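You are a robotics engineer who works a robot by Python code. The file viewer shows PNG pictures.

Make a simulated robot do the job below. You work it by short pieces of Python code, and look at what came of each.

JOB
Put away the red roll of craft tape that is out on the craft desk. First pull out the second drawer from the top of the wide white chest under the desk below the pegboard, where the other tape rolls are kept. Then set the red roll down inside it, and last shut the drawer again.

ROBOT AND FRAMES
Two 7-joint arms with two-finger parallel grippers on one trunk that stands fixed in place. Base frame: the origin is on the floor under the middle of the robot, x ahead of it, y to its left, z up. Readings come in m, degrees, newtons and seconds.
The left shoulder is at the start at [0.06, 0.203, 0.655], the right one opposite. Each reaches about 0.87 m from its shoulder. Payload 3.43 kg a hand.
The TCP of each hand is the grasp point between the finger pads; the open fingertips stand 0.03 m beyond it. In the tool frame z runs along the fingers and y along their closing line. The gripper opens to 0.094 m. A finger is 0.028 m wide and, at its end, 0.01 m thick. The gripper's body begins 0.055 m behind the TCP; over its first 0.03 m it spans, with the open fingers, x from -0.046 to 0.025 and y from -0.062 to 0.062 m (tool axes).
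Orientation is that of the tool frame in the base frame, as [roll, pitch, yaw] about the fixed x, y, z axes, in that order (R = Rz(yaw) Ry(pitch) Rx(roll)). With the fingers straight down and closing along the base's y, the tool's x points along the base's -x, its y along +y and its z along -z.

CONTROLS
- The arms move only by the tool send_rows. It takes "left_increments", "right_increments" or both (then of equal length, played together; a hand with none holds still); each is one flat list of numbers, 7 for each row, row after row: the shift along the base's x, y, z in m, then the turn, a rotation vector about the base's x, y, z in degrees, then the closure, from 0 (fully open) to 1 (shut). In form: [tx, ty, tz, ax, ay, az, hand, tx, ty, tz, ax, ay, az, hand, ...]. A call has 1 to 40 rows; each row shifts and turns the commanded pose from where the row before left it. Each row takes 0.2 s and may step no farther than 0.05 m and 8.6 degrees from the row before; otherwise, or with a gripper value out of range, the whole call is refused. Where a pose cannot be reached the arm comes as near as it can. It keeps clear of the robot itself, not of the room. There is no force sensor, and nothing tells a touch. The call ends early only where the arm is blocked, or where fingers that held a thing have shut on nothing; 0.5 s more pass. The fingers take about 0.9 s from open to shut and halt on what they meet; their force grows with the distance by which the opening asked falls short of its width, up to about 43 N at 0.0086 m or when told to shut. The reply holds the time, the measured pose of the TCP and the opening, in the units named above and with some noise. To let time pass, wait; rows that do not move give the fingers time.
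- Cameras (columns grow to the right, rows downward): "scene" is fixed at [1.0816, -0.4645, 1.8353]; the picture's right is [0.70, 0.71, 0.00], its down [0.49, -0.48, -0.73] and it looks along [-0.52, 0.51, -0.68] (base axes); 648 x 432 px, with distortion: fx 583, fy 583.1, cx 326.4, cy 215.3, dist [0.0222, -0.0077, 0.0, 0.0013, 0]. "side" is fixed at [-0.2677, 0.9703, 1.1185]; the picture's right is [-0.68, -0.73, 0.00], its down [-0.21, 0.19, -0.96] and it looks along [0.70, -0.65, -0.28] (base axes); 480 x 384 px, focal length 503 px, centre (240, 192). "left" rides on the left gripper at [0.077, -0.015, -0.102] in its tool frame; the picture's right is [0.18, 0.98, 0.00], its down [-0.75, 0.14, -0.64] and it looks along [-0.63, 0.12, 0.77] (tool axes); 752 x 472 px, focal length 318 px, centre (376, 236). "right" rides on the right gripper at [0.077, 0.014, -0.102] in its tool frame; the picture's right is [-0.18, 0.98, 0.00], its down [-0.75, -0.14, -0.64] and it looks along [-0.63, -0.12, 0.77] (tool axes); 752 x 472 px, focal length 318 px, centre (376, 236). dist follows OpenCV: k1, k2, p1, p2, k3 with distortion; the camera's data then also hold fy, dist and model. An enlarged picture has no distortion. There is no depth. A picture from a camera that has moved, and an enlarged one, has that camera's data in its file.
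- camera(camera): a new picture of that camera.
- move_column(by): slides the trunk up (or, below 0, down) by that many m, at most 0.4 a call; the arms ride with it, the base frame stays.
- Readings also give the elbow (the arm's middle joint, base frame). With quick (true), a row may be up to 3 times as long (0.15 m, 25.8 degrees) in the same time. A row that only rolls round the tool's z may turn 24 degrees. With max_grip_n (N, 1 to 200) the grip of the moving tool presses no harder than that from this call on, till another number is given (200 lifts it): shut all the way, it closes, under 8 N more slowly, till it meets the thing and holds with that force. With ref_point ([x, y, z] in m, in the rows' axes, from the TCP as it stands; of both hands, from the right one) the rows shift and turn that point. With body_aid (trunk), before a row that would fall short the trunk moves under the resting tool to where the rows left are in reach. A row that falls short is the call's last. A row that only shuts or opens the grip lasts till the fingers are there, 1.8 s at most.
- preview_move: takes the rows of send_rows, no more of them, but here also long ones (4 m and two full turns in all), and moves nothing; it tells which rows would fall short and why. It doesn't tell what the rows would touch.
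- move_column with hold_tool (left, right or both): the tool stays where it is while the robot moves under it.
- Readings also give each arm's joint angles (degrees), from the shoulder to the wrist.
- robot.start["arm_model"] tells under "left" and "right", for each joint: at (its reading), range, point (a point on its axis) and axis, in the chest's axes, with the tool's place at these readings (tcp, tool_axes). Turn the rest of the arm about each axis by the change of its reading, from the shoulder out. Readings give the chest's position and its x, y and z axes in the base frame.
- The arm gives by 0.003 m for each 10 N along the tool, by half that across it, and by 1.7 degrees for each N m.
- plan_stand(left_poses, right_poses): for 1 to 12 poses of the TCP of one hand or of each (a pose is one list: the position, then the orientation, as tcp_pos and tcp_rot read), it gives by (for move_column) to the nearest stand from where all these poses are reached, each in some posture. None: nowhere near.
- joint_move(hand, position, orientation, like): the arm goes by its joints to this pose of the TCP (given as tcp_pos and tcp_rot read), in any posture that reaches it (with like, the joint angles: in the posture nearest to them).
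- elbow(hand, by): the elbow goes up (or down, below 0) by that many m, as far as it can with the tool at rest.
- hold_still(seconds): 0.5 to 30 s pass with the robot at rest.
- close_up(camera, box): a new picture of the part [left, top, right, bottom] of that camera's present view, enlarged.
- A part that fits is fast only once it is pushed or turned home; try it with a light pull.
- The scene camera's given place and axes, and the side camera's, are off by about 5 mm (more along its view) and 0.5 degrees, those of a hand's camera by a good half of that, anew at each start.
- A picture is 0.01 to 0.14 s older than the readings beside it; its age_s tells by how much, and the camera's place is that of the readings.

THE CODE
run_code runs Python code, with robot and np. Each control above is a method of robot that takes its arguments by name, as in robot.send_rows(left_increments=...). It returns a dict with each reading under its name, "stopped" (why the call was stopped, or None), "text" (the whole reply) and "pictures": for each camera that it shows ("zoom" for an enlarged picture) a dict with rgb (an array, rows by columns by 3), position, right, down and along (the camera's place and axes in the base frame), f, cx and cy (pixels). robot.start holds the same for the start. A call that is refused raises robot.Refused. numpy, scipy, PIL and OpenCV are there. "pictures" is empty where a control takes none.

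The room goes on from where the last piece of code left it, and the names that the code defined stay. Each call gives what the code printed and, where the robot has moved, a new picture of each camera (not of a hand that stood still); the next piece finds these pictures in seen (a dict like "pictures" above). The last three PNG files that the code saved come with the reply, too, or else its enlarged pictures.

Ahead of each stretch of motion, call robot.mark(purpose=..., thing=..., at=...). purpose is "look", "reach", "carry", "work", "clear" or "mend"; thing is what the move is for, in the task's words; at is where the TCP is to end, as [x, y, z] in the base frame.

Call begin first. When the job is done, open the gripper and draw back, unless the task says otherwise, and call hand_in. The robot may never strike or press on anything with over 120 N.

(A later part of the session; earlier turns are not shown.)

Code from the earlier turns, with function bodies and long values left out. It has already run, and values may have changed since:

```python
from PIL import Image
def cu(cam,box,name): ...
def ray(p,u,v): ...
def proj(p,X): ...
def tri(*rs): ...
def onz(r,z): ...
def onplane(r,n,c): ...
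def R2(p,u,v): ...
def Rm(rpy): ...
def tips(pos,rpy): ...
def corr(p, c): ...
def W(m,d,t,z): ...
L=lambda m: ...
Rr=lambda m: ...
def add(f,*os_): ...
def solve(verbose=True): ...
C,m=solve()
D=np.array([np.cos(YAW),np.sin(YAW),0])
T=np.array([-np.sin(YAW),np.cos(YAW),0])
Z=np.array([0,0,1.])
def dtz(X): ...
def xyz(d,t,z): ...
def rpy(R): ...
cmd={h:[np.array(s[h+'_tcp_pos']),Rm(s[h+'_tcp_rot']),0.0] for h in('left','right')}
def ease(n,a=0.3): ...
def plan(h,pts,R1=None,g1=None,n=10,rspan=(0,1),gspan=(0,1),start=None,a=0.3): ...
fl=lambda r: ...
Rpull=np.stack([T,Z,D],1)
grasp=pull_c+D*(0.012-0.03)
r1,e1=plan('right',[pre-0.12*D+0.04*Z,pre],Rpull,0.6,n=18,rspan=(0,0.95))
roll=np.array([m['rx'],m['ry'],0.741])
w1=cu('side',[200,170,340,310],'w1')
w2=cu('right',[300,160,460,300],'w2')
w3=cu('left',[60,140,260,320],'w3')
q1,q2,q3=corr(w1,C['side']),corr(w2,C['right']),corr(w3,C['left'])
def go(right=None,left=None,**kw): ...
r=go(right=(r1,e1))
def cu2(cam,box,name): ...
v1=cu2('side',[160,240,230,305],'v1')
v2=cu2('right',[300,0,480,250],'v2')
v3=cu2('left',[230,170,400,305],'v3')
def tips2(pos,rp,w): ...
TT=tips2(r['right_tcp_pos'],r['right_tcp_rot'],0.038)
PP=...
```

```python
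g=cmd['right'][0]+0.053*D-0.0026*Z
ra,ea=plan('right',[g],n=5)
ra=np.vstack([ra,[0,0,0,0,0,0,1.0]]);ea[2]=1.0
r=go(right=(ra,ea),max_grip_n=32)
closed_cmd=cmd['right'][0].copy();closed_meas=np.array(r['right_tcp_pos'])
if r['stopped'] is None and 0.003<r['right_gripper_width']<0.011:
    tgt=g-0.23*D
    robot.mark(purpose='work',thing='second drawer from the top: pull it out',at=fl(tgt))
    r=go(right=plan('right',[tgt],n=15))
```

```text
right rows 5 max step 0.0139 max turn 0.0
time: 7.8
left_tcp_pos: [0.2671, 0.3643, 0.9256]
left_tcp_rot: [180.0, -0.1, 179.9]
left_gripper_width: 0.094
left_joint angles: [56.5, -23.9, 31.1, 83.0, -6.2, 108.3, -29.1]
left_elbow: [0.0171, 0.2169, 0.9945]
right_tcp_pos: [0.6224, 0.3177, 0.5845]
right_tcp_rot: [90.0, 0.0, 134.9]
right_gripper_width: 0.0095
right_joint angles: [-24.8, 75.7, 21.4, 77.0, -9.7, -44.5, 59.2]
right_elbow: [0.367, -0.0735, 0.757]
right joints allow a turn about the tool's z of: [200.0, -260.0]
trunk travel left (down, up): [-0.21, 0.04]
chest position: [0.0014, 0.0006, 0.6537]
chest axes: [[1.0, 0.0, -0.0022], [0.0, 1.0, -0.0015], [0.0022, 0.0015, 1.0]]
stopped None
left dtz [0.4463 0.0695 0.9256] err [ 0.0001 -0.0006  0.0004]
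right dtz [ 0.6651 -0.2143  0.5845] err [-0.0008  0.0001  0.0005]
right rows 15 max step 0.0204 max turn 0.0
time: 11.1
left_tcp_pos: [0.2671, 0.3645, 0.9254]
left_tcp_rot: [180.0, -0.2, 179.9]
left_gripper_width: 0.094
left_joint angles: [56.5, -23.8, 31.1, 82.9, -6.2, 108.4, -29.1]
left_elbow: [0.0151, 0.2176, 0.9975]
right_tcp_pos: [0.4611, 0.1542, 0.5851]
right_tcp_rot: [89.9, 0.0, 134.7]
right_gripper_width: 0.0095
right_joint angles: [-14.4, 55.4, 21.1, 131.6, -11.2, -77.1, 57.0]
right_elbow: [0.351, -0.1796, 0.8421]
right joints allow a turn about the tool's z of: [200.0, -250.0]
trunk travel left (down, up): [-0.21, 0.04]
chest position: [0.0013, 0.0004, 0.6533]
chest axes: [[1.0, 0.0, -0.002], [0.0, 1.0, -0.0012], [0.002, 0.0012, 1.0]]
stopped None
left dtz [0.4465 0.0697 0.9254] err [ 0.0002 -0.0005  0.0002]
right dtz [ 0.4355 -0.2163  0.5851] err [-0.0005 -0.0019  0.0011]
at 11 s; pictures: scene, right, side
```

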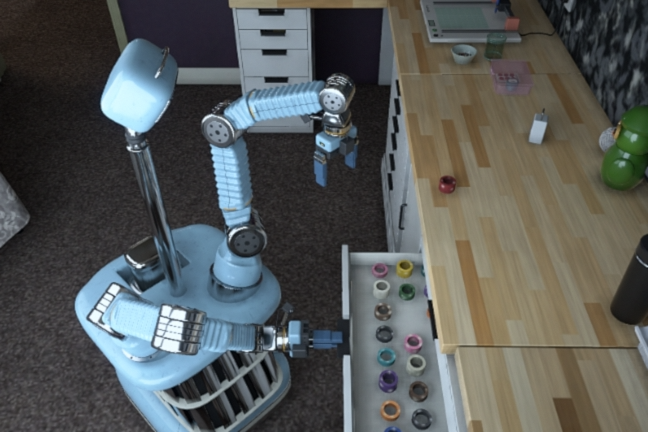

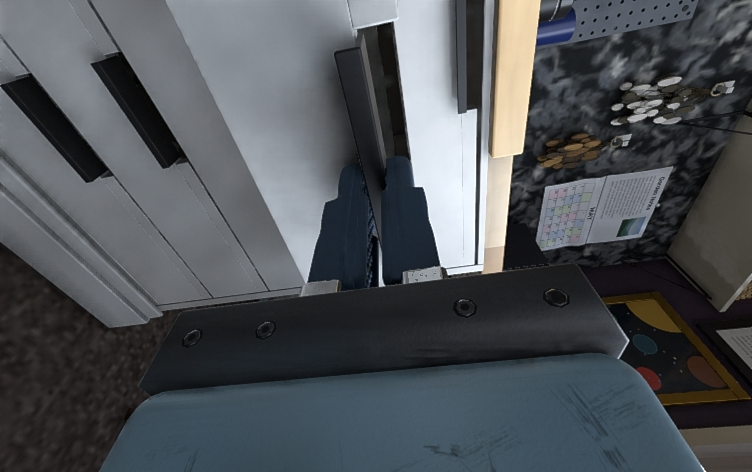

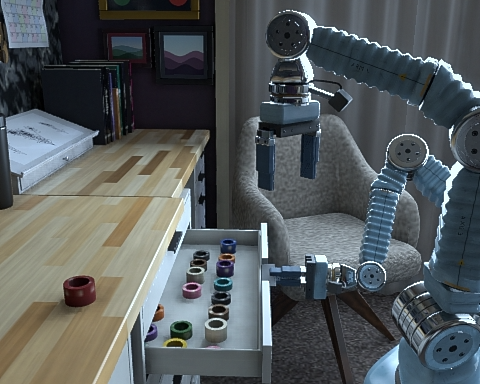

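```python
u1=cu2('side',[135,225,285,380],'u1');u2=cu2('scene',[330,240,450,380],'u2');u3=cu2('left',[200,30,560,300],'u3')
```

```text
at 11 s; pictures: u1.png, u2.png, u3.png
```

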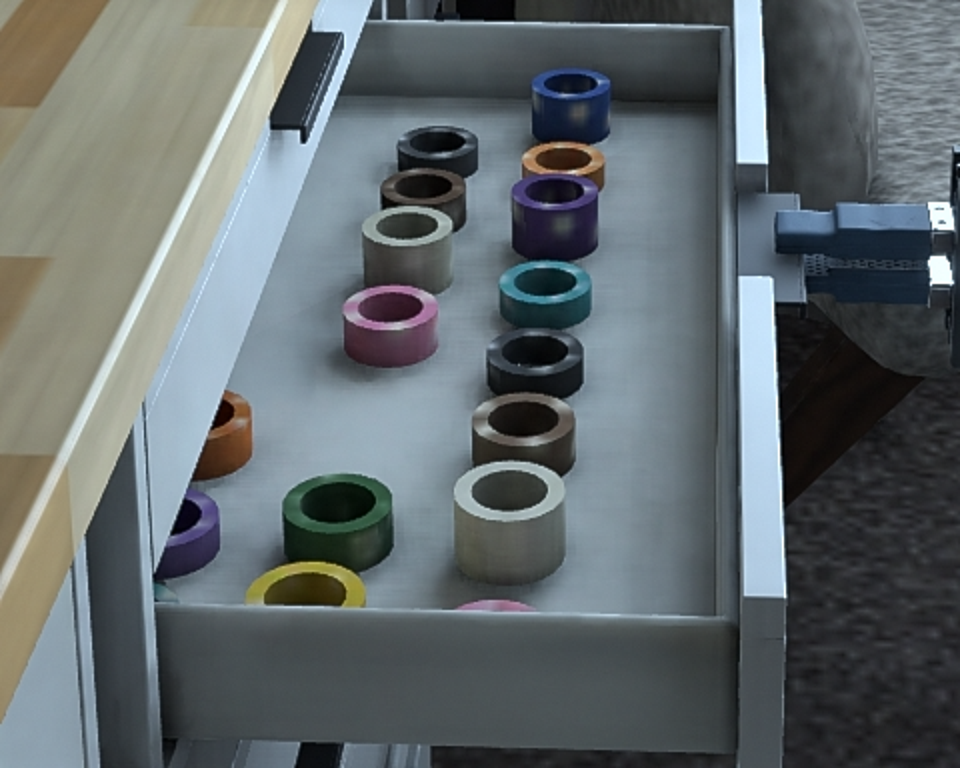

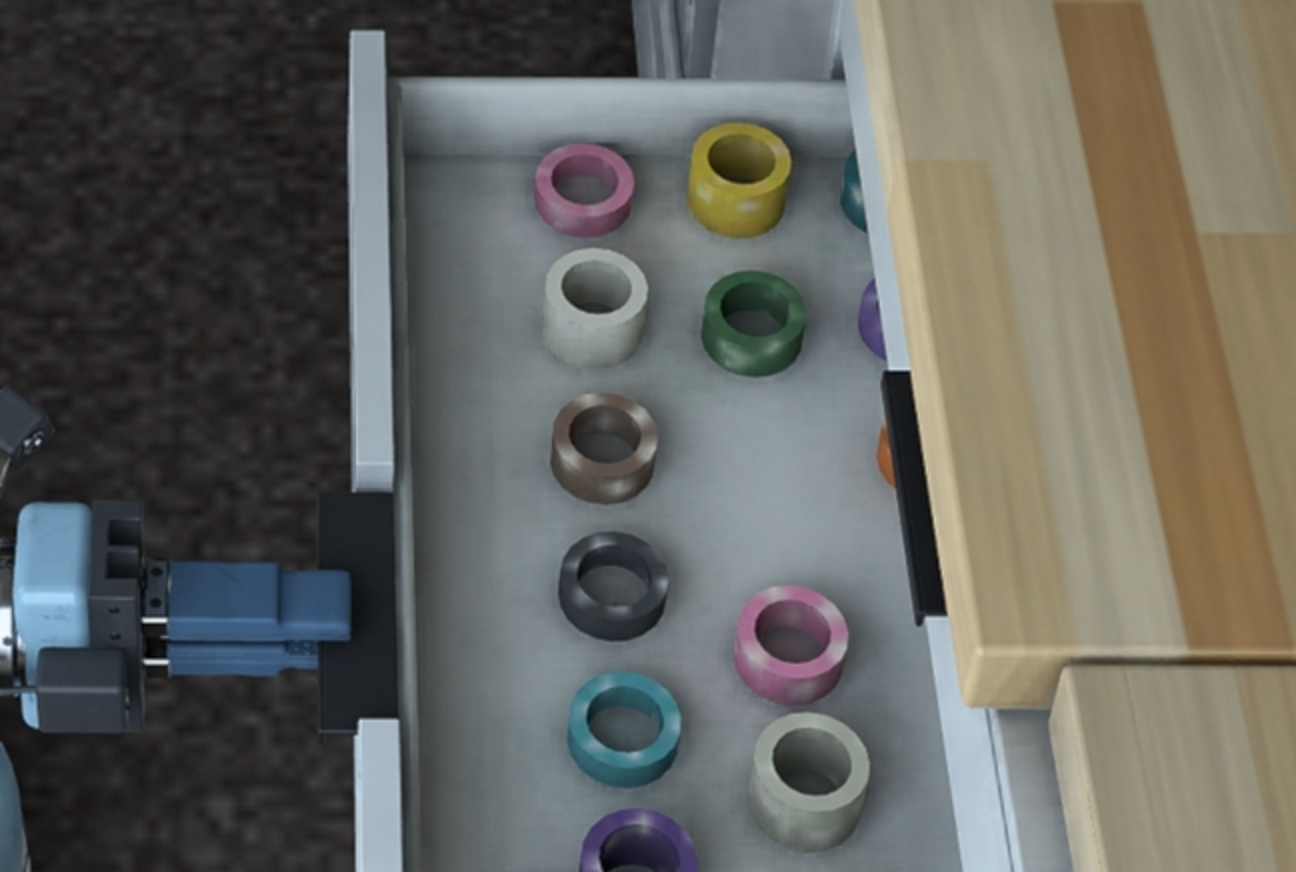

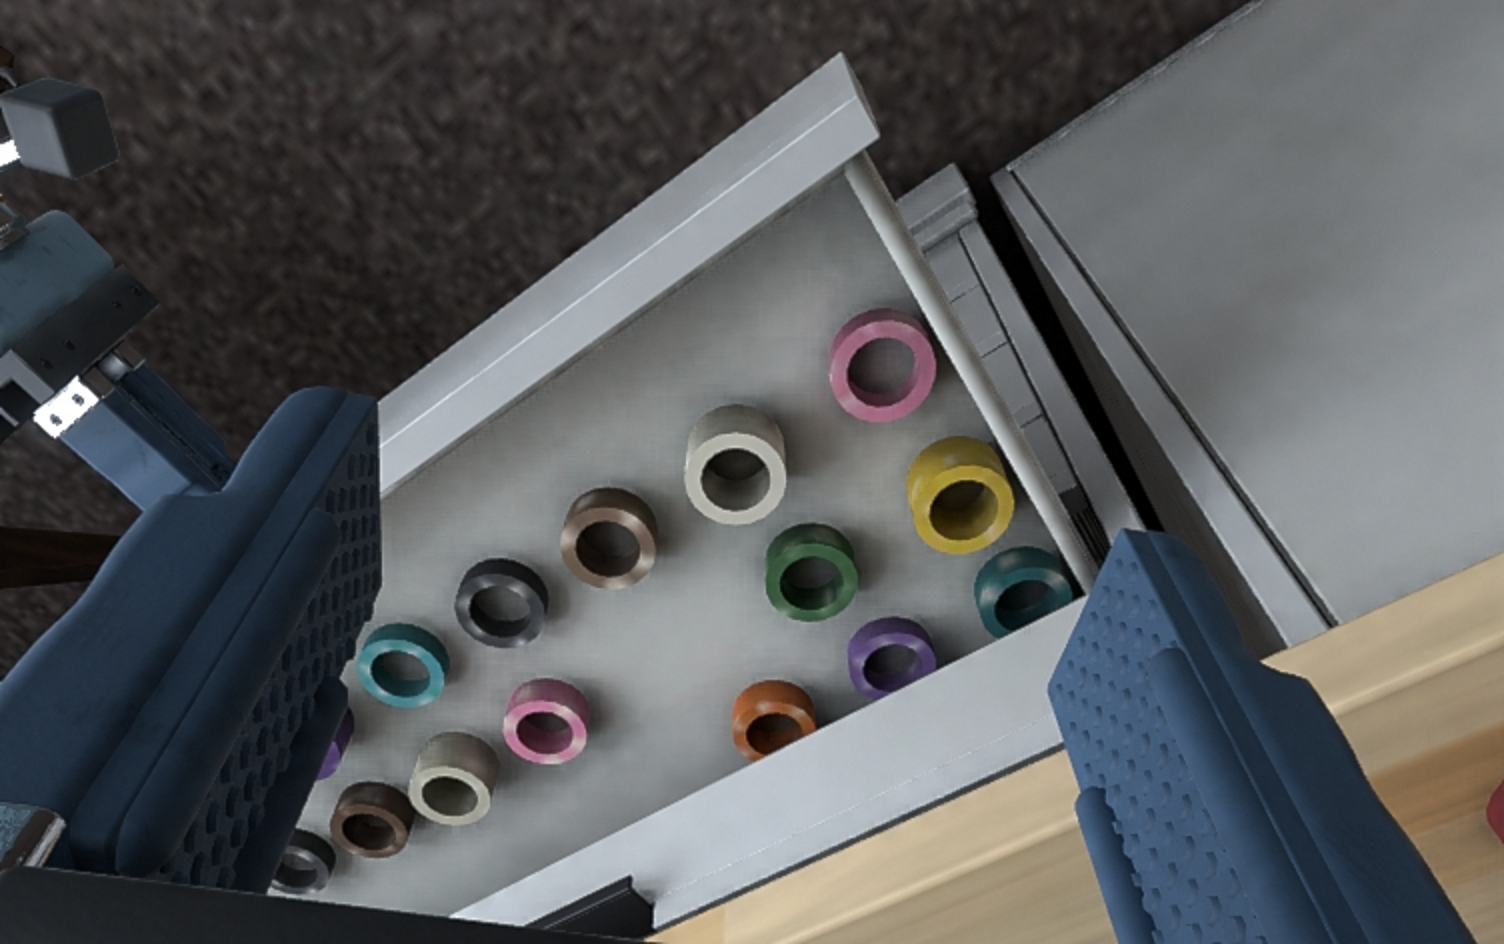

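```python
q1,q2,q3=corr(u1,C['side']),corr(u2,C['scene']),corr(u3,C['left'])
F=dict(white=[(510,490),(597,286),(735,478)],brown=[(523,417),(605,435),(608,549)],black=[(535,350),(614,573),(501,612)],teal=[(545,281),(625,718),(400,675)],green=[(337,502),(754,309),(811,584)],pink=[(390,306),(792,630),(544,733)],yellow=[(306,593),(742,158),(964,511)])
rolls={}
for k,(a,b,c) in F.items():
    X,e=tri(R2(q1,*a),R2(q2,*b),R2(q3,*c));rolls[k]=X;print(k,dtz(X),e)
print('pink1',dtz(tri(R2(q2,585,179),R2(q3,882,373))[0]),'orange',dtz(onz(R2(q3,776,735),0.555)))
print('inner top corner',[ (dtz(x),e) for x,e in [tri(R2(q1,724,617),R2(q2,401,84),R2(q3,846,175))]])
print('front top corner',[ (dtz(x),e) for x,e in [tri(R2(q1,786,598),R2(q2,350,31),R2(q3,857,96)),tri(R2(q1,743,597),R2(q2,384,31),R2(q3,879,133))]])
# floor height from the rolls' lowest outline in the side picture
th=np.linspace(0,6.28,90)
for k,vb in dict(white=582,green=571,pink=367,teal=329).items():
    X=rolls[k]
    f=lambda z:2*proj(q1,np.stack([X[0]+.023*np.cos(th),X[1]+.023*np.sin(th),0*th+z],1))[:,1].max()
    zz=np.linspace(0.55,0.51,41);print(k,np.interp(vb,[f(z) for z in zz],zz))
```

```text
white [ 0.5773 -0.0247  0.57  ] [0.0011, 0.001, 0.0018]
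brown [ 0.578  -0.1002  0.5603] [0.0012, 0.0005, 0.0011]
black [ 0.5782 -0.1699  0.5561] [0.0012, 0.0006, 0.001]
teal [ 0.5785 -0.2415  0.5561] [0.0014, 0.0007, 0.0012]
green [ 0.6494 -0.0287  0.5603] [0.0014, 0.0009, 0.0011]
pink [ 0.65   -0.2013  0.5611] [0.0015, 0.0007, 0.0012]
yellow [0.6492 0.0533 0.5707] [0.0007, 0.0005, 0.0011]
pink1 [0.5763 0.0522 0.5566] orange [ 0.7259 -0.0996  0.555 ]
inner top corner [(array([0.4906, 0.083 , 0.586 ]), [0.0012, 0.0014, 0.0017])]
front top corner [(array([0.4673, 0.0993, 0.6049]), [0.0014, 0.0012, 0.0015]), (array([0.4824, 0.0997, 0.6048]), [0.0015, 0.0012, 0.0022])]
white 0.5415084749352153
green 0.5421085733156957
pink 0.5406168273605763
teal 0.5409292931246166
at 11 s; pictures: none, as the robot has not moved
```

```python
tl=np.radians(12);zt=np.sin(tl)*D-np.cos(tl)*Z;Rl=np.stack([np.cross(T,zt),T,zt],1)
gl=np.array([m['rx'],m['ry'],0.759])-0.019*zt
prel=gl-0.06*zt
l1,f1=plan('left',[prel-0.07*zt-0.04*D,prel],Rl,0.0,n=13,rspan=(0,0.9))
l2,f2=plan('left',[gl],n=4,start=f1)
place=xyz(0.527,-0.062,0.559)-0.019*zt
l3,f3=plan('left',[gl-0.065*zt,xyz(0.52,-0.062,0.84),place],n=18,start=f2)
pv=robot.preview_move(left_increments=fl(np.vstack([l1,l2,l3])))['text'];print(pv)
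if 'every row is in reach' in pv:
    robot.mark(purpose='reach',thing='red roll of craft tape',at=fl(gl))
    r=go(left=(l1,f1))
```

```text
left rows 13 max step 0.0355 max turn 5.28
left rows 4 max step 0.0197 max turn 0.0
left rows 18 max step 0.0415 max turn 0.0
every row is in reach
time: 14.8
left_tcp_pos: [0.39, 0.6673, 0.838]
left_tcp_rot: [-179.9, 12.1, -134.8]
left_gripper_width: 0.094
left_joint angles: [55.0, 22.4, 27.1, 35.7, -29.2, 98.3, 0.8]
left_elbow: [0.1642, 0.4194, 0.8963]
right_tcp_pos: [0.4597, 0.1543, 0.5847]
right_tcp_rot: [89.9, 0.0, 134.9]
right_gripper_width: 0.0095
right_joint angles: [-14.2, 55.3, 21.1, 131.9, -11.5, -77.2, 57.1]
right_elbow: [0.3495, -0.18, 0.841]
left joints allow a turn about the tool's z of: [180.0, -170.0]
trunk travel left (down, up): [-0.21, 0.04]
chest position: [0.0015, 0.0008, 0.6532]
chest axes: [[1.0, 0.0, -0.0022], [0.0, 1.0, -0.0019], [0.0022, 0.0019, 1.0]]
stopped None
left dtz [0.7473 0.1974 0.838 ] err [-0.0013  0.0001  0.0017]
right dtz [ 0.4345 -0.2152  0.5847] err [-0.0014 -0.0008  0.0007]
at 15 s; pictures: scene, left, side
```

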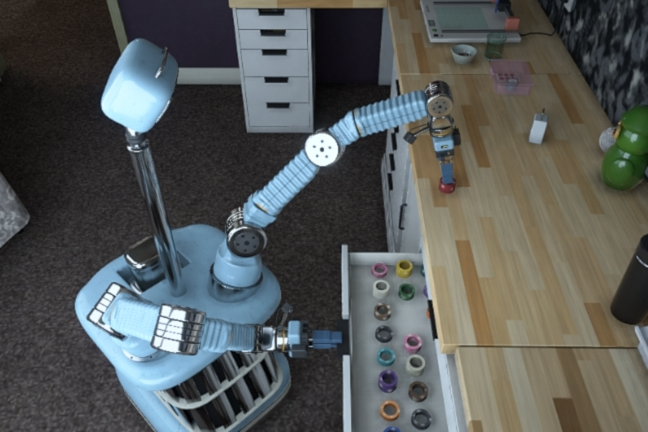

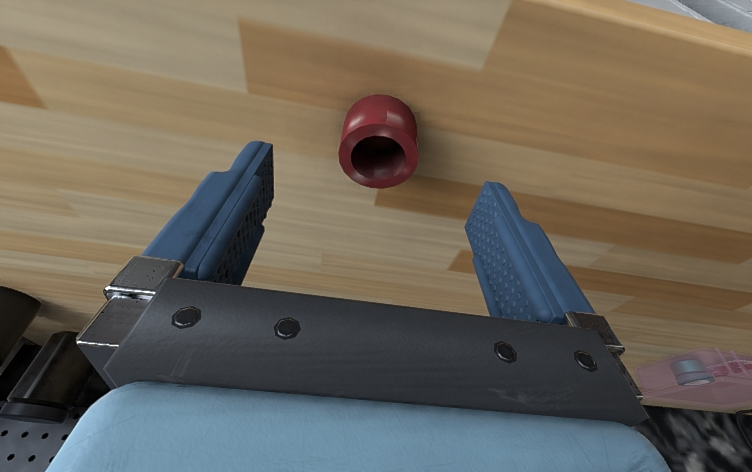

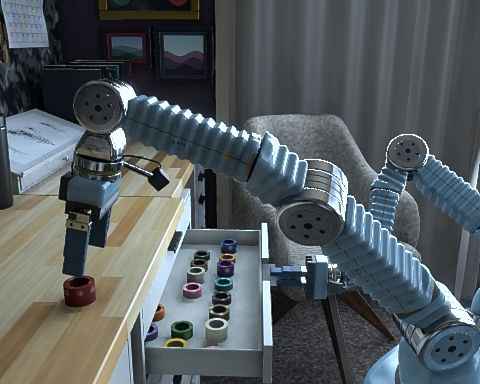

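```python
q=corr(seen['left'],C['left'])
E=np.array([onz(ray(q,u,v),0.771) for u,v in[(339,156),(418,156),(378,124),(378,188)]]);print(dtz(E.mean(0)),[dtz(e) for e in E],dtz(roll))
TT=tips2(r['left_tcp_pos'],r['left_tcp_rot'],0.094);print(proj(q,TT),proj(seen['left'],TT))
y1=cu2('side',[45,225,135,315],'y1');print(2*proj(corr(y1,C['side']),TT),2*proj(corr(y1,C['side']),np.array([m['rx'],m['ry'],m['rz']])))
```

```text
[0.7643 0.1953 0.771 ] [array([0.7683, 0.1731, 0.771 ]), array([0.7581, 0.2171, 0.771 ]), array([0.7432, 0.191 , 0.771 ]), array([0.7875, 0.1998, 0.771 ])] [0.765  0.1972 0.741 ]
[[488.5279 181.961 ]
 [466.3457 228.1822]
 [283.1982 145.1296]
 [282.9026 198.8567]] [[483.4006 178.9496]
 [462.0663 225.5313]
 [277.6681 143.3585]
 [278.3003 197.3123]]
[[418.6185 433.3526]
 [250.348  398.1514]
 [587.9814 206.4728]
 [438.9492 175.0355]] [[384.6635 488.1546]]
at 15 s; pictures: y1.png
```

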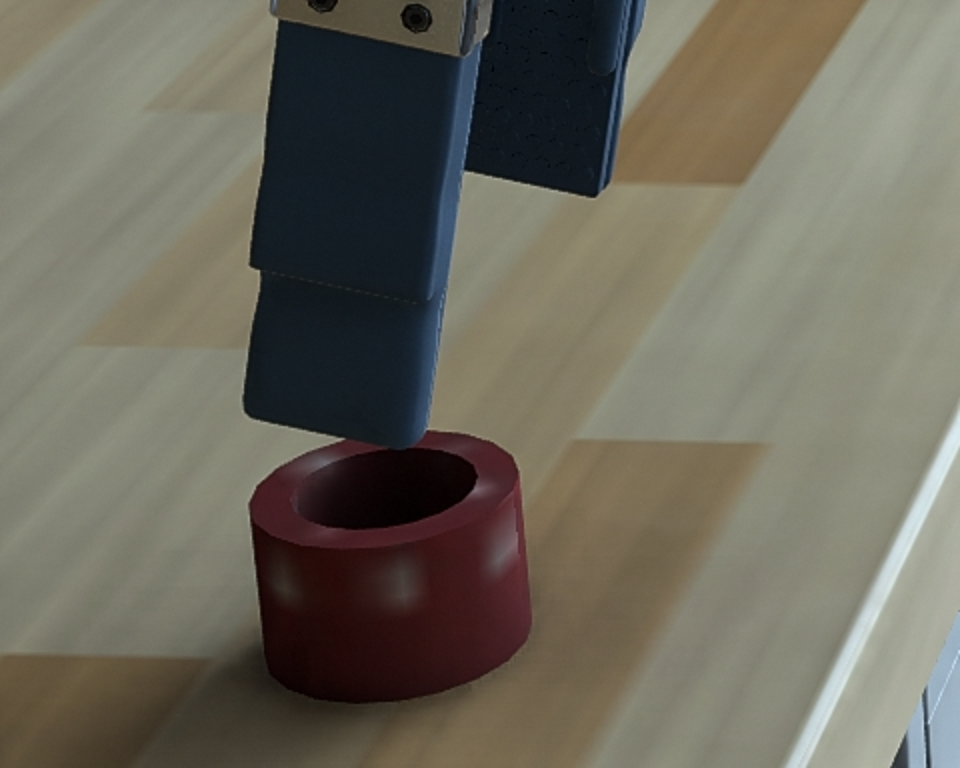

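```python
gl2=gl+xyz(0.001,-0.0005,-0.0015)
ra,ea=plan('left',[gl2],n=5)
ra=np.vstack([ra,[0,0,0,0,0,0,1.0]]);ea[2]=1.0
r=go(left=(ra,ea),max_grip_n=16)
grip_meas=np.array(r['left_tcp_pos'])
y2=cu2('side',[45,235,135,325],'y2')
if r['stopped'] is None and 0.038<r['left_gripper_width']<0.05:
    robot.mark(purpose='carry',thing='red roll of craft tape',at=fl(place))
    r=go(left=plan('left',[gl2-0.065*zt,xyz(0.528,-0.062,0.84),place+0.025*Z],n=18))
    y3=cu2('side',[185,270,285,370],'y3');y4=cu2('scene',[330,260,410,340],'y4')
```

```text
left rows 5 max step 0.0162 max turn 0.0
time: 20.9
left_tcp_pos: [0.4008, 0.6748, 0.7776]
left_tcp_rot: [-179.9, 12.1, -134.8]
left_gripper_width: 0.0414
left_joint angles: [62.1, 20.9, 30.8, 50.3, -28.0, 86.2, 3.9]
left_elbow: [0.1493, 0.4269, 0.9015]
right_tcp_pos: [0.4598, 0.1544, 0.5847]
right_tcp_rot: [89.9, 0.0, 134.9]
right_gripper_width: 0.0095
right_joint angles: [-14.2, 55.3, 21.1, 131.9, -11.5, -77.2, 57.1]
right_elbow: [0.3495, -0.18, 0.841]
left joints allow a turn about the tool's z of: [180.0, -170.0]
trunk travel left (down, up): [-0.21, 0.04]
chest position: [0.0015, 0.0008, 0.6534]
chest axes: [[1.0, 0.0, -0.0022], [0.0, 1.0, -0.0019], [0.0022, 0.0019, 1.0]]
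stopped None
left dtz [0.7602 0.1951 0.7776] err [-0.0018 -0.0017  0.0015]
right dtz [ 0.4347 -0.2152  0.5847] err [-0.0012 -0.0008  0.0007]
left rows 18 max step 0.0397 max turn 0.0
time: 24.9
left_tcp_pos: [0.4147, 0.323, 0.603]
left_tcp_rot: [179.9, 12.0, -135.0]
left_gripper_width: 0.0416
left_joint angles: [49.7, 3.9, 45.6, 125.6, -42.5, 48.2, 67.1]
left_elbow: [0.1089, 0.3397, 0.9672]
right_tcp_pos: [0.46, 0.1546, 0.5847]
right_tcp_rot: [89.9, -0.1, 134.8]
right_gripper_width: 0.0095
right_joint angles: [-14.4, 55.3, 21.1, 131.8, -11.2, -77.1, 57.0]
right_elbow: [0.3469, -0.1741, 0.8426]
left joints allow a turn about the tool's z of: [260.0, -100.0]
trunk travel left (down, up): [-0.21, 0.04]
chest position: [-0.0001, 0.0016, 0.6539]
chest axes: [[1.0, 0.0, -0.0023], [0.0, 1.0, -0.0012], [0.0023, 0.0012, 1.0]]
stopped None
left dtz [ 0.5217 -0.0639  0.603 ] err [-0.0013 -0.0019  0.0004]
right dtz [ 0.435  -0.2152  0.5847] err [-0.001  -0.0008  0.0007]
at 25 s; pictures: scene, left, side, y2.png, y3.png, y4.png
```

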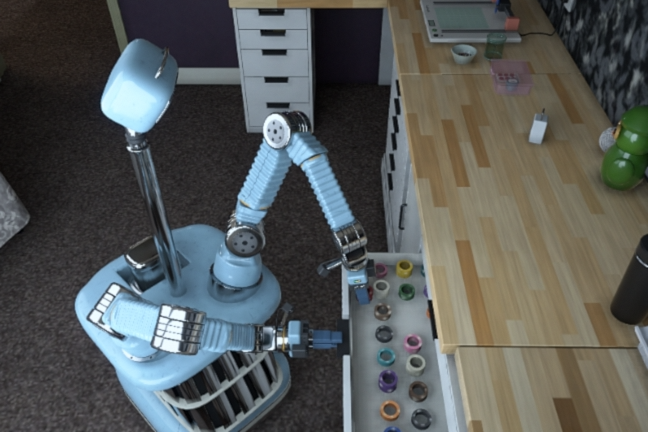

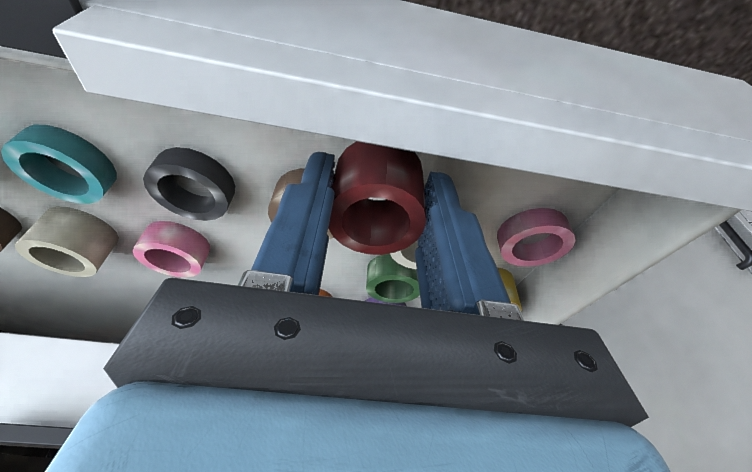

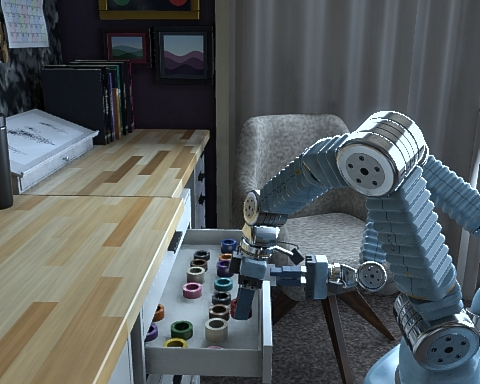

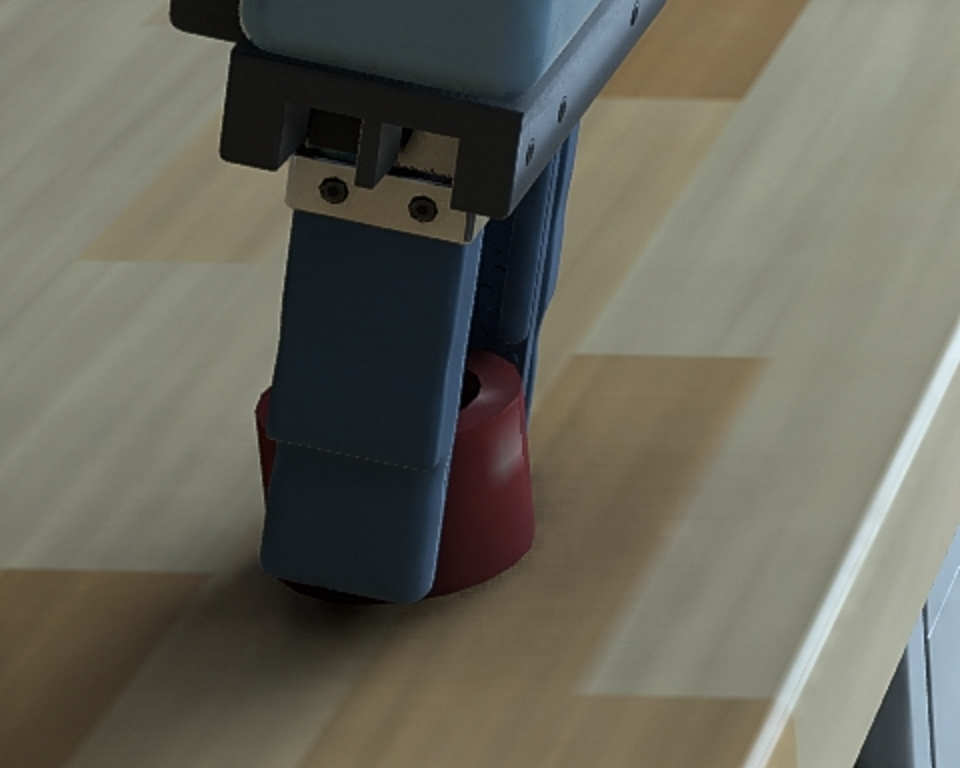

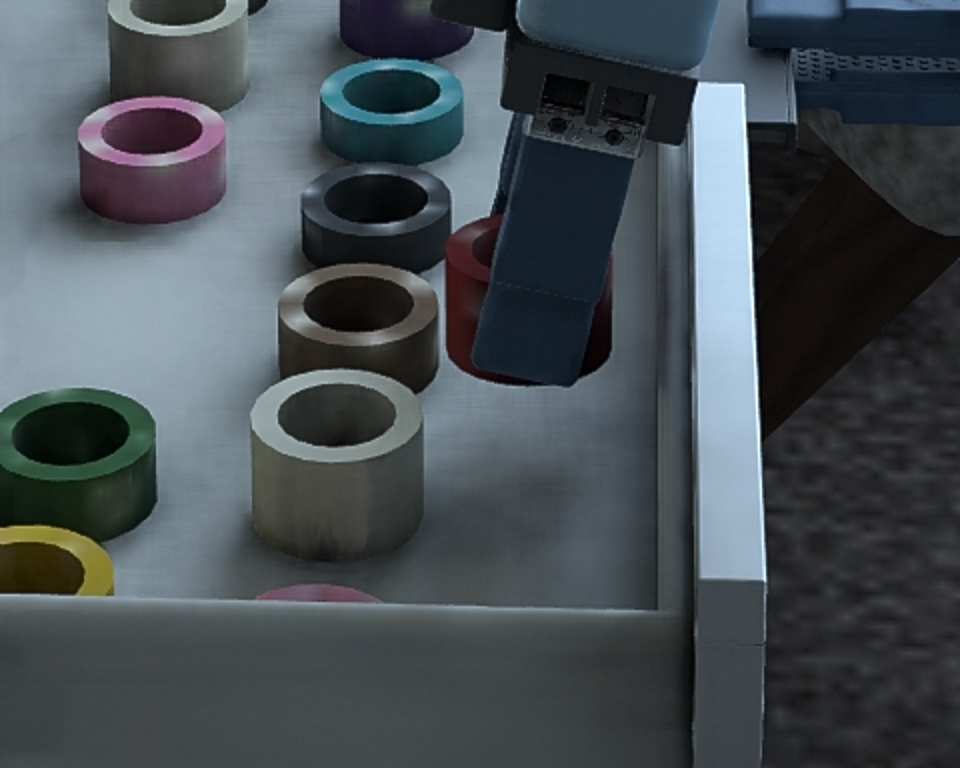

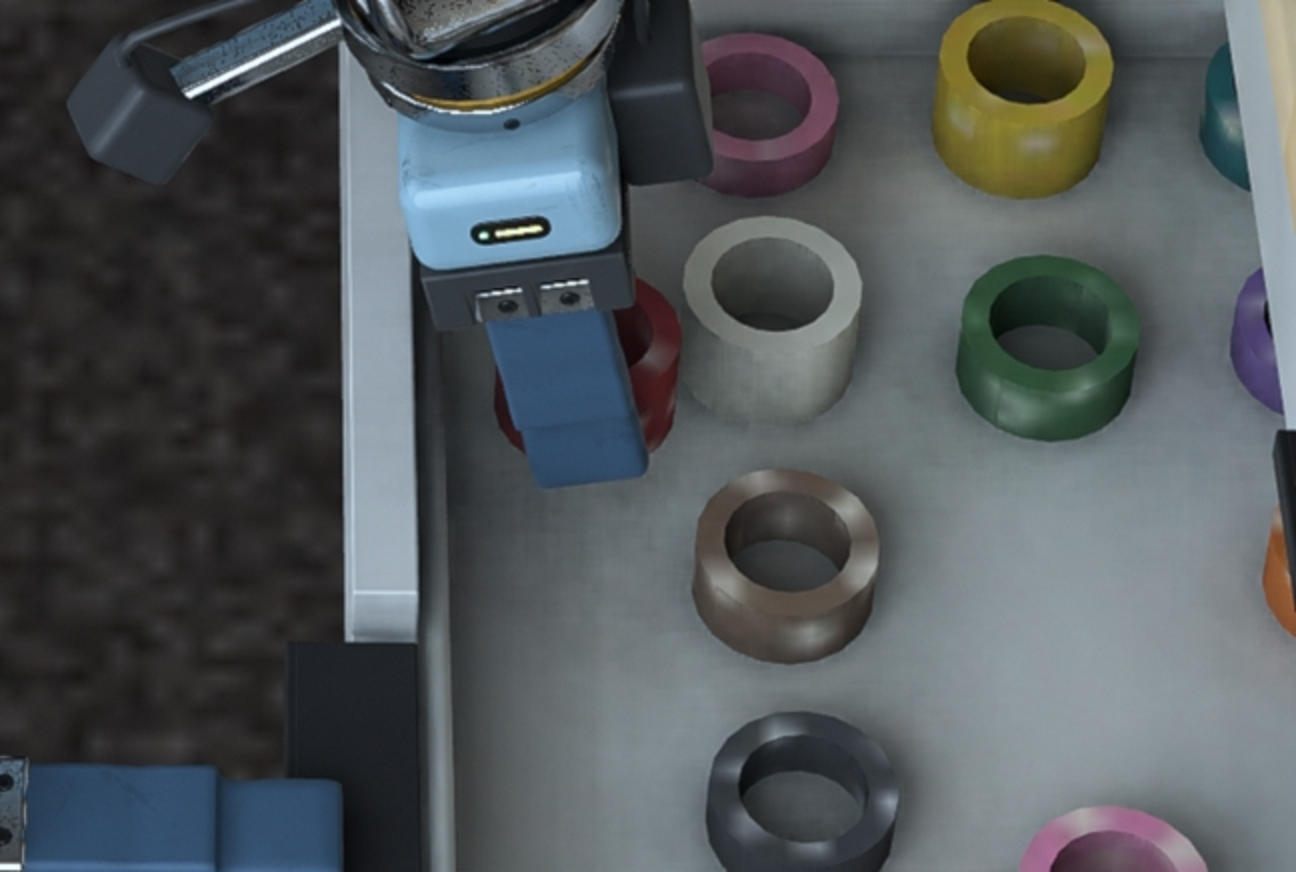

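```python
pl=cmd['left'][0]-0.027*Z
r=go(left=plan('left',[pl],n=4))
if r['stopped'] is None:
    away=xyz(0.48,0.02,0.80)
    robot.mark(purpose='clear',thing='red roll of craft tape',at=fl(away))
    st=[pl,Rl,0.27]
    ra,ea=plan('left',[pl+0.15*Z,away],g1=0.0,n=10,gspan=(0.4,1),start=st)
    r=go(left=(np.vstack([[0,0,0,0,0,0,0.27],ra]),ea))
y3=cu2('side',[135,225,285,380],'y3');y4=cu2('scene',[330,240,450,380],'y4')
```

```text
left rows 4 max step 0.0089 max turn 0.0
time: 26.6
left_tcp_pos: [0.4127, 0.3219, 0.5771]
left_tcp_rot: [179.9, 12.1, -134.9]
left_gripper_width: 0.0416
left_joint angles: [48.5, 7.3, 43.9, 128.0, -49.0, 45.4, 73.1]
left_elbow: [0.1261, 0.3535, 0.9575]
right_tcp_pos: [0.46, 0.1546, 0.5847]
right_tcp_rot: [89.9, -0.1, 134.8]
right_gripper_width: 0.0095
right_joint angles: [-14.3, 55.3, 21.1, 131.8, -11.2, -77.2, 57.0]
right_elbow: [0.3469, -0.1741, 0.8426]
left joints allow a turn about the tool's z of: [260.0, -100.0]
trunk travel left (down, up): [-0.21, 0.04]
chest position: [-0.0001, 0.0016, 0.6538]
chest axes: [[1.0, 0.0, -0.0023], [0.0, 1.0, -0.0012], [0.0023, 0.0012, 1.0]]
stopped None
left dtz [ 0.5196 -0.0633  0.5771] err [-0.0035 -0.0013  0.0015]
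right dtz [ 0.435  -0.2152  0.5847] err [-0.001  -0.0008  0.0007]
left rows 10 max step 0.0334 max turn 0.0
time: 30.1
left_tcp_pos: [0.3257, 0.3506, 0.8004]
left_tcp_rot: [179.7, 12.3, -135.3]
left_gripper_width: 0.0928
left_joint angles: [46.5, -25.6, 30.9, 110.9, -12.4, 74.4, 28.6]
left_elbow: [-0.0075, 0.2194, 0.9941]
right_tcp_pos: [0.4602, 0.1547, 0.5847]
right_tcp_rot: [89.9, 0.0, 134.9]
right_gripper_width: 0.0095
right_joint angles: [-14.3, 55.4, 21.1, 131.7, -11.5, -77.1, 57.0]
right_elbow: [0.3469, -0.1741, 0.8426]
left joints allow a turn about the tool's z of: [220.0, -210.0]
trunk travel left (down, up): [-0.21, 0.04]
chest position: [-0.0003, 0.0014, 0.6544]
chest axes: [[1.0, 0.0, -0.0019], [0.0, 1.0, -0.001], [0.0019, 0.001, 1.0]]
stopped None
left dtz [0.4782 0.0184 0.8004] err [-0.0018 -0.0016  0.0004]
right dtz [ 0.4352 -0.2153  0.5847] err [-0.0007 -0.0009  0.0007]
at 30 s; pictures: scene, left, side, y3.png, y4.png
```

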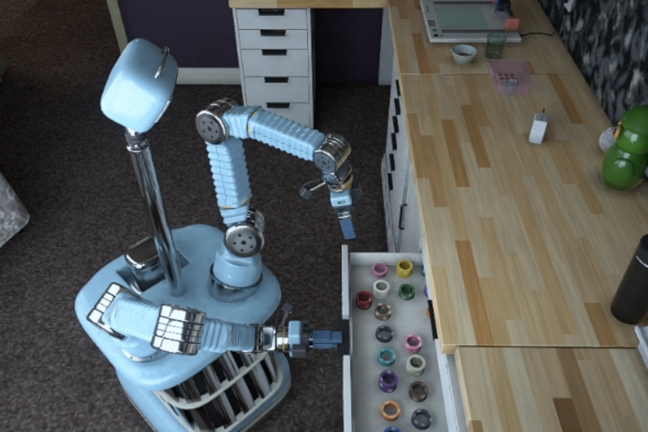

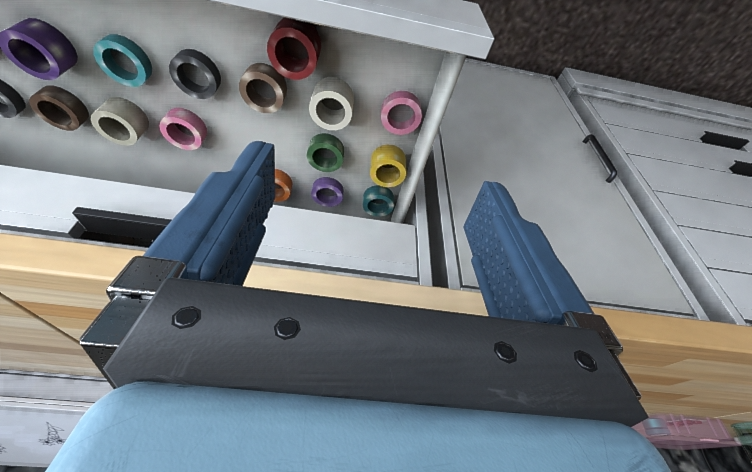

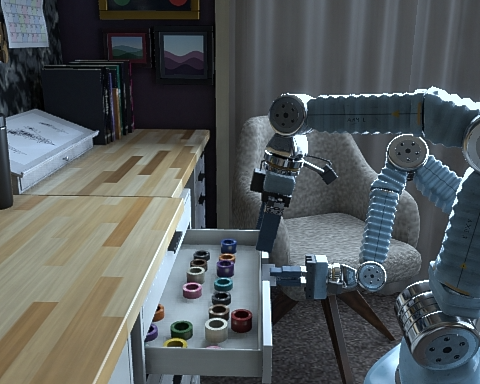

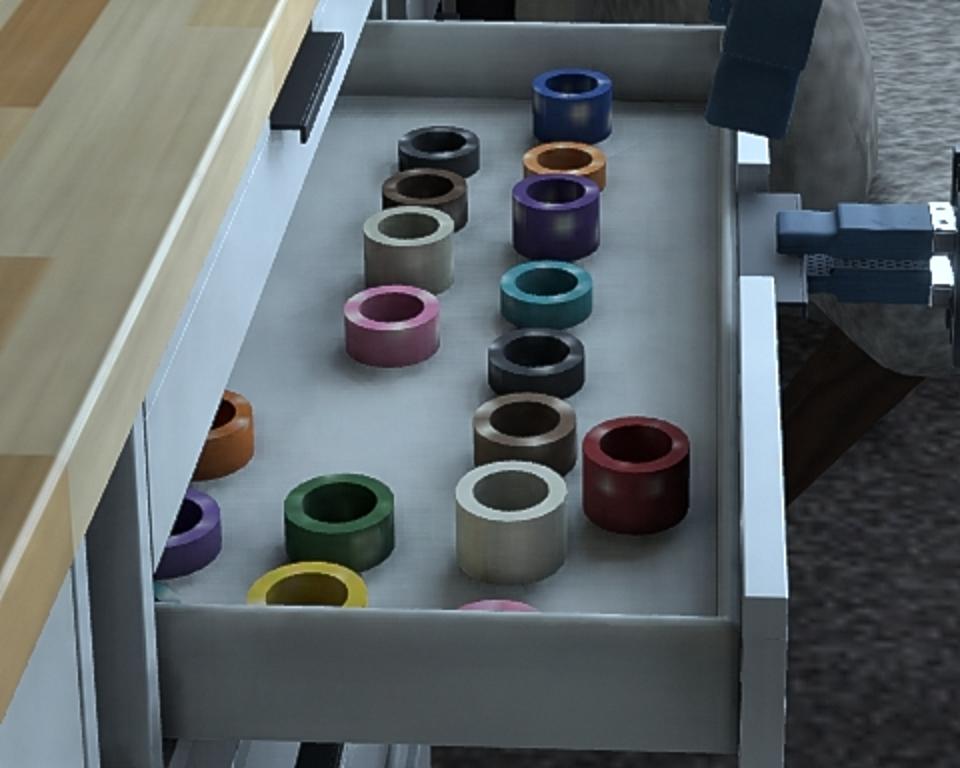

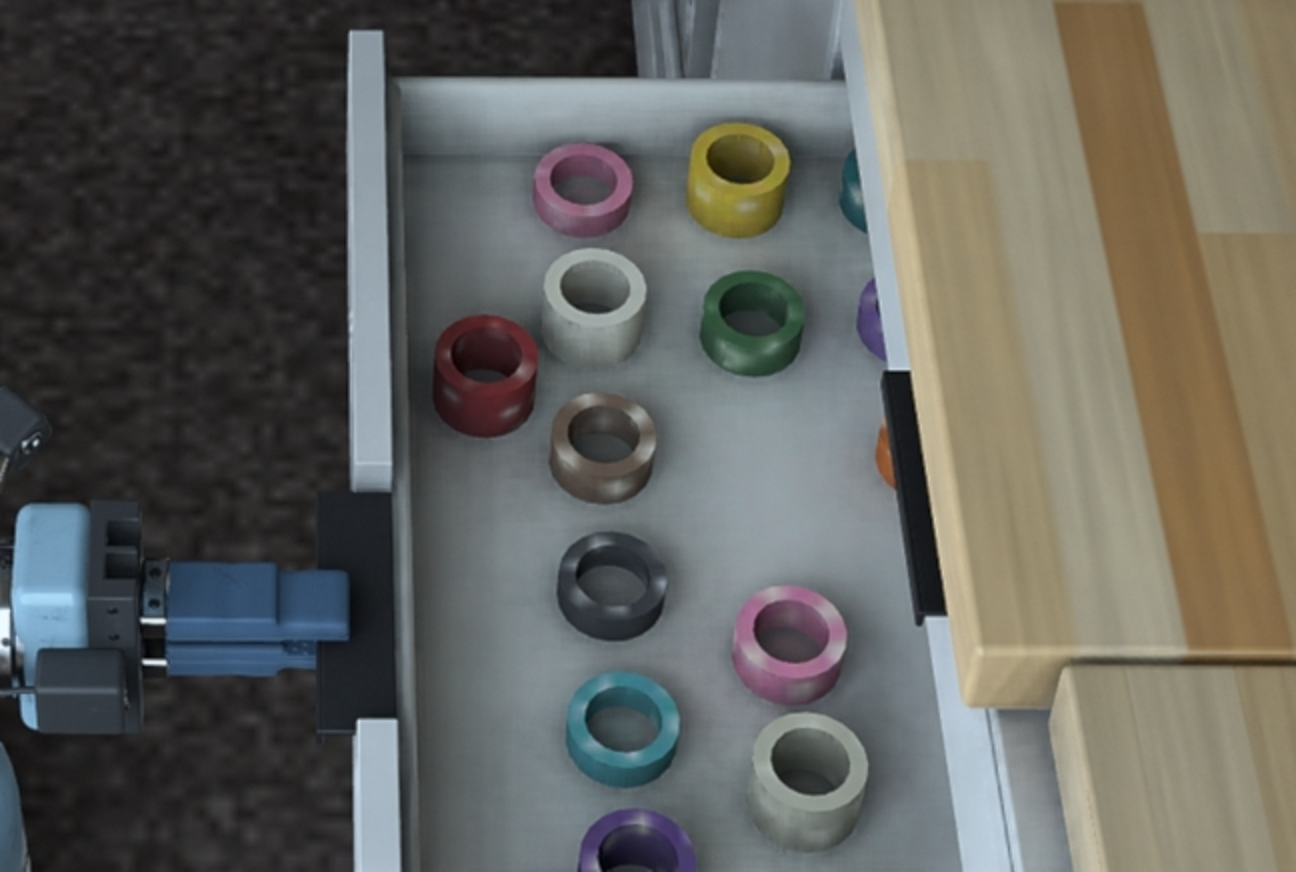

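```python
tgt=closed_cmd+0.002*D
robot.mark(purpose='work',thing='second drawer from the top: shut it',at=fl(tgt))
r=go(right=plan('right',[tgt],n=16,a=0.35))
print('closed before',dtz(closed_meas))
zs2=cu2('side',[145,222,215,292],'zs2')
```

```text
right rows 16 max step 0.0204 max turn 0.0
time: 33.5
left_tcp_pos: [0.3255, 0.3504, 0.8006]
left_tcp_rot: [179.7, 12.3, -135.3]
left_gripper_width: 0.0928
left_joint angles: [46.5, -25.7, 30.9, 111.0, -12.4, 74.4, 28.6]
left_elbow: [-0.0075, 0.2217, 0.9956]
right_tcp_pos: [0.6216, 0.316, 0.5837]
right_tcp_rot: [90.0, 0.0, 135.3]
right_gripper_width: 0.0095
right_joint angles: [-24.1, 75.9, 22.4, 77.0, -10.2, -44.1, 58.5]
right_elbow: [0.3669, -0.0767, 0.7538]
right joints allow a turn about the tool's z of: [200.0, -260.0]
trunk travel left (down, up): [-0.21, 0.04]
chest position: [-0.0003, 0.0016, 0.6544]
chest axes: [[1.0, -0.0001, -0.0019], [0.0001, 1.0, -0.0012], [0.0019, 0.0012, 1.0]]
stopped None
left dtz [0.4779 0.0184 0.8006] err [-0.0021 -0.0016  0.0006]
right dtz [ 0.6634 -0.2149  0.5837] err [-0.0046 -0.0006 -0.0003]
closed before [ 0.6651 -0.2143  0.5845]
at 33 s; pictures: scene, right, side, zs2.png
```

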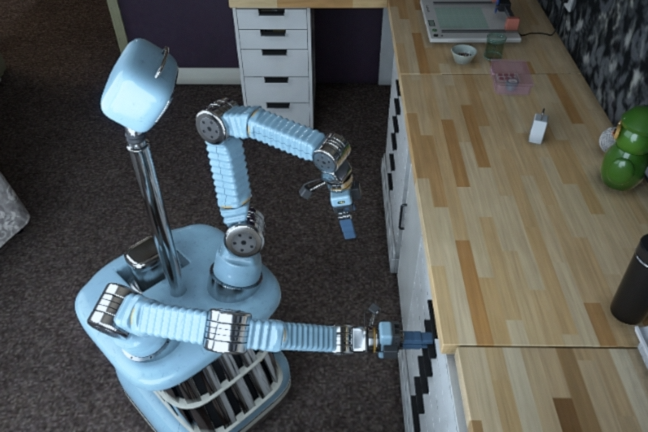

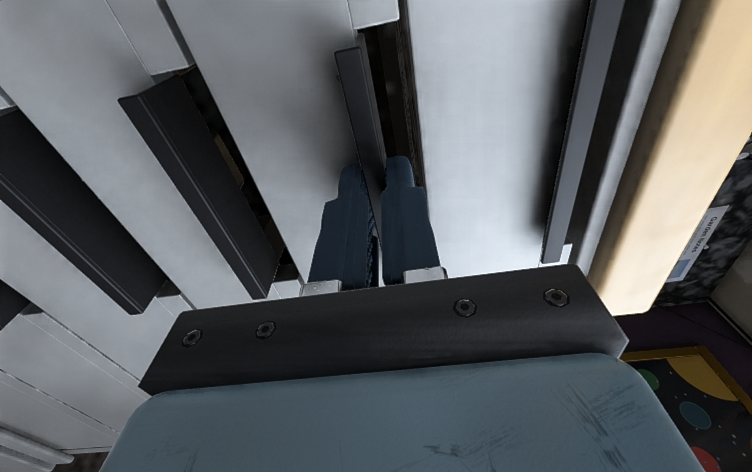

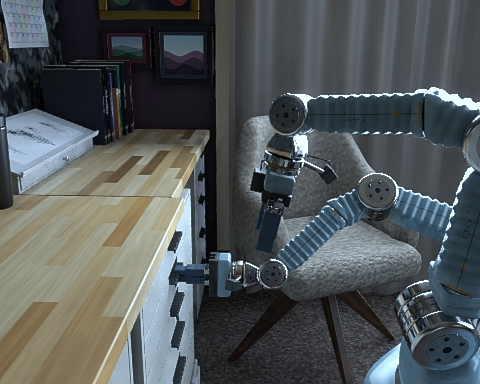

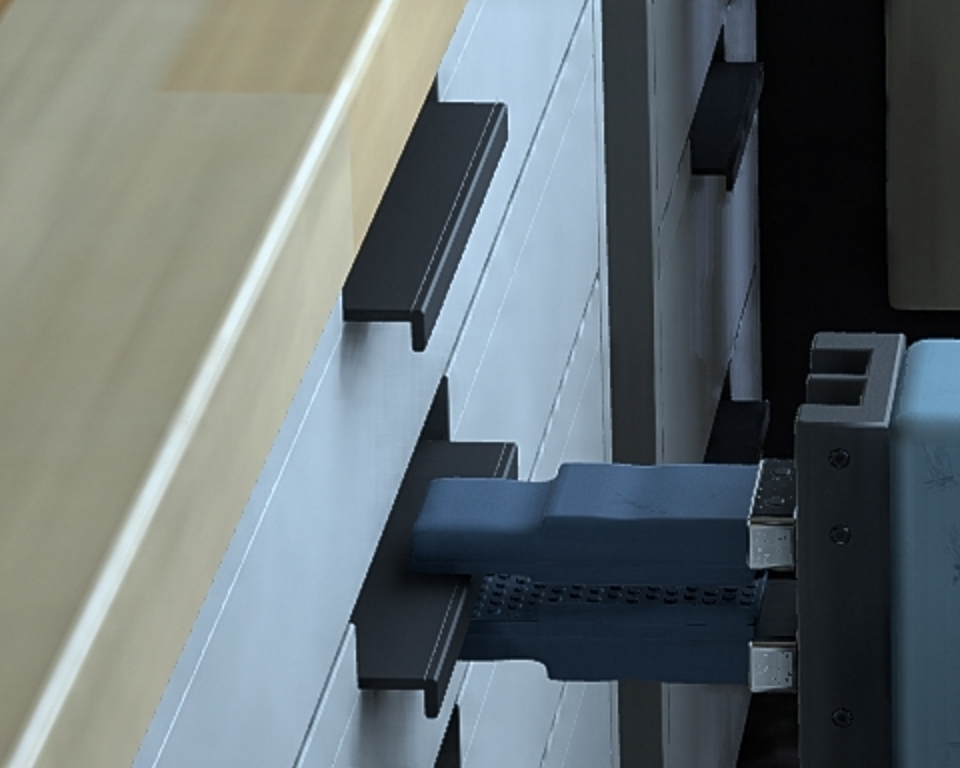

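```python
back=closed_cmd-0.14*D+0.02*Z
robot.mark(purpose='clear',thing='second drawer from the top',at=fl(back))
ra,ea=plan('right',[closed_cmd-0.08*D,back],g1=0.0,n=8,gspan=(0.2,0.9),start=[closed_cmd,Rpull,0.65])
r=go(right=(np.vstack([list(-0.002*D)+[0,0,0,1.0],[0,0,0,0,0,0,0.65],ra]),ea))
zs2=cu2('side',[145,222,215,292],'zs2')
```

```text
right rows 8 max step 0.0235 max turn 0.0
time: 36.0
left_tcp_pos: [0.3257, 0.3506, 0.8004]
left_tcp_rot: [179.7, 12.3, -135.3]
left_gripper_width: 0.0928
left_joint angles: [46.5, -25.6, 30.9, 111.0, -12.4, 74.4, 28.6]
left_elbow: [-0.0097, 0.2214, 0.9933]
right_tcp_pos: [0.5232, 0.217, 0.6065]
right_tcp_rot: [89.9, 0.0, 134.7]
right_gripper_width: 0.0939
right_joint angles: [-18.2, 58.6, 22.6, 114.0, -7.7, -63.5, 57.2]
right_elbow: [0.3523, -0.1515, 0.8342]
right joints allow a turn about the tool's z of: [200.0, -250.0]
trunk travel left (down, up): [-0.21, 0.04]
chest position: [0.001, 0.0006, 0.6547]
chest axes: [[1.0, 0.0, -0.0018], [0.0, 1.0, -0.001], [0.0018, 0.001, 1.0]]
stopped None
left dtz [0.4782 0.0184 0.8004] err [-0.0018 -0.0016  0.0004]
right dtz [ 0.5238 -0.2156  0.6065] err [-0.0021 -0.0012  0.0025]
at 36 s; pictures: scene, right, side, zs2.png
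```

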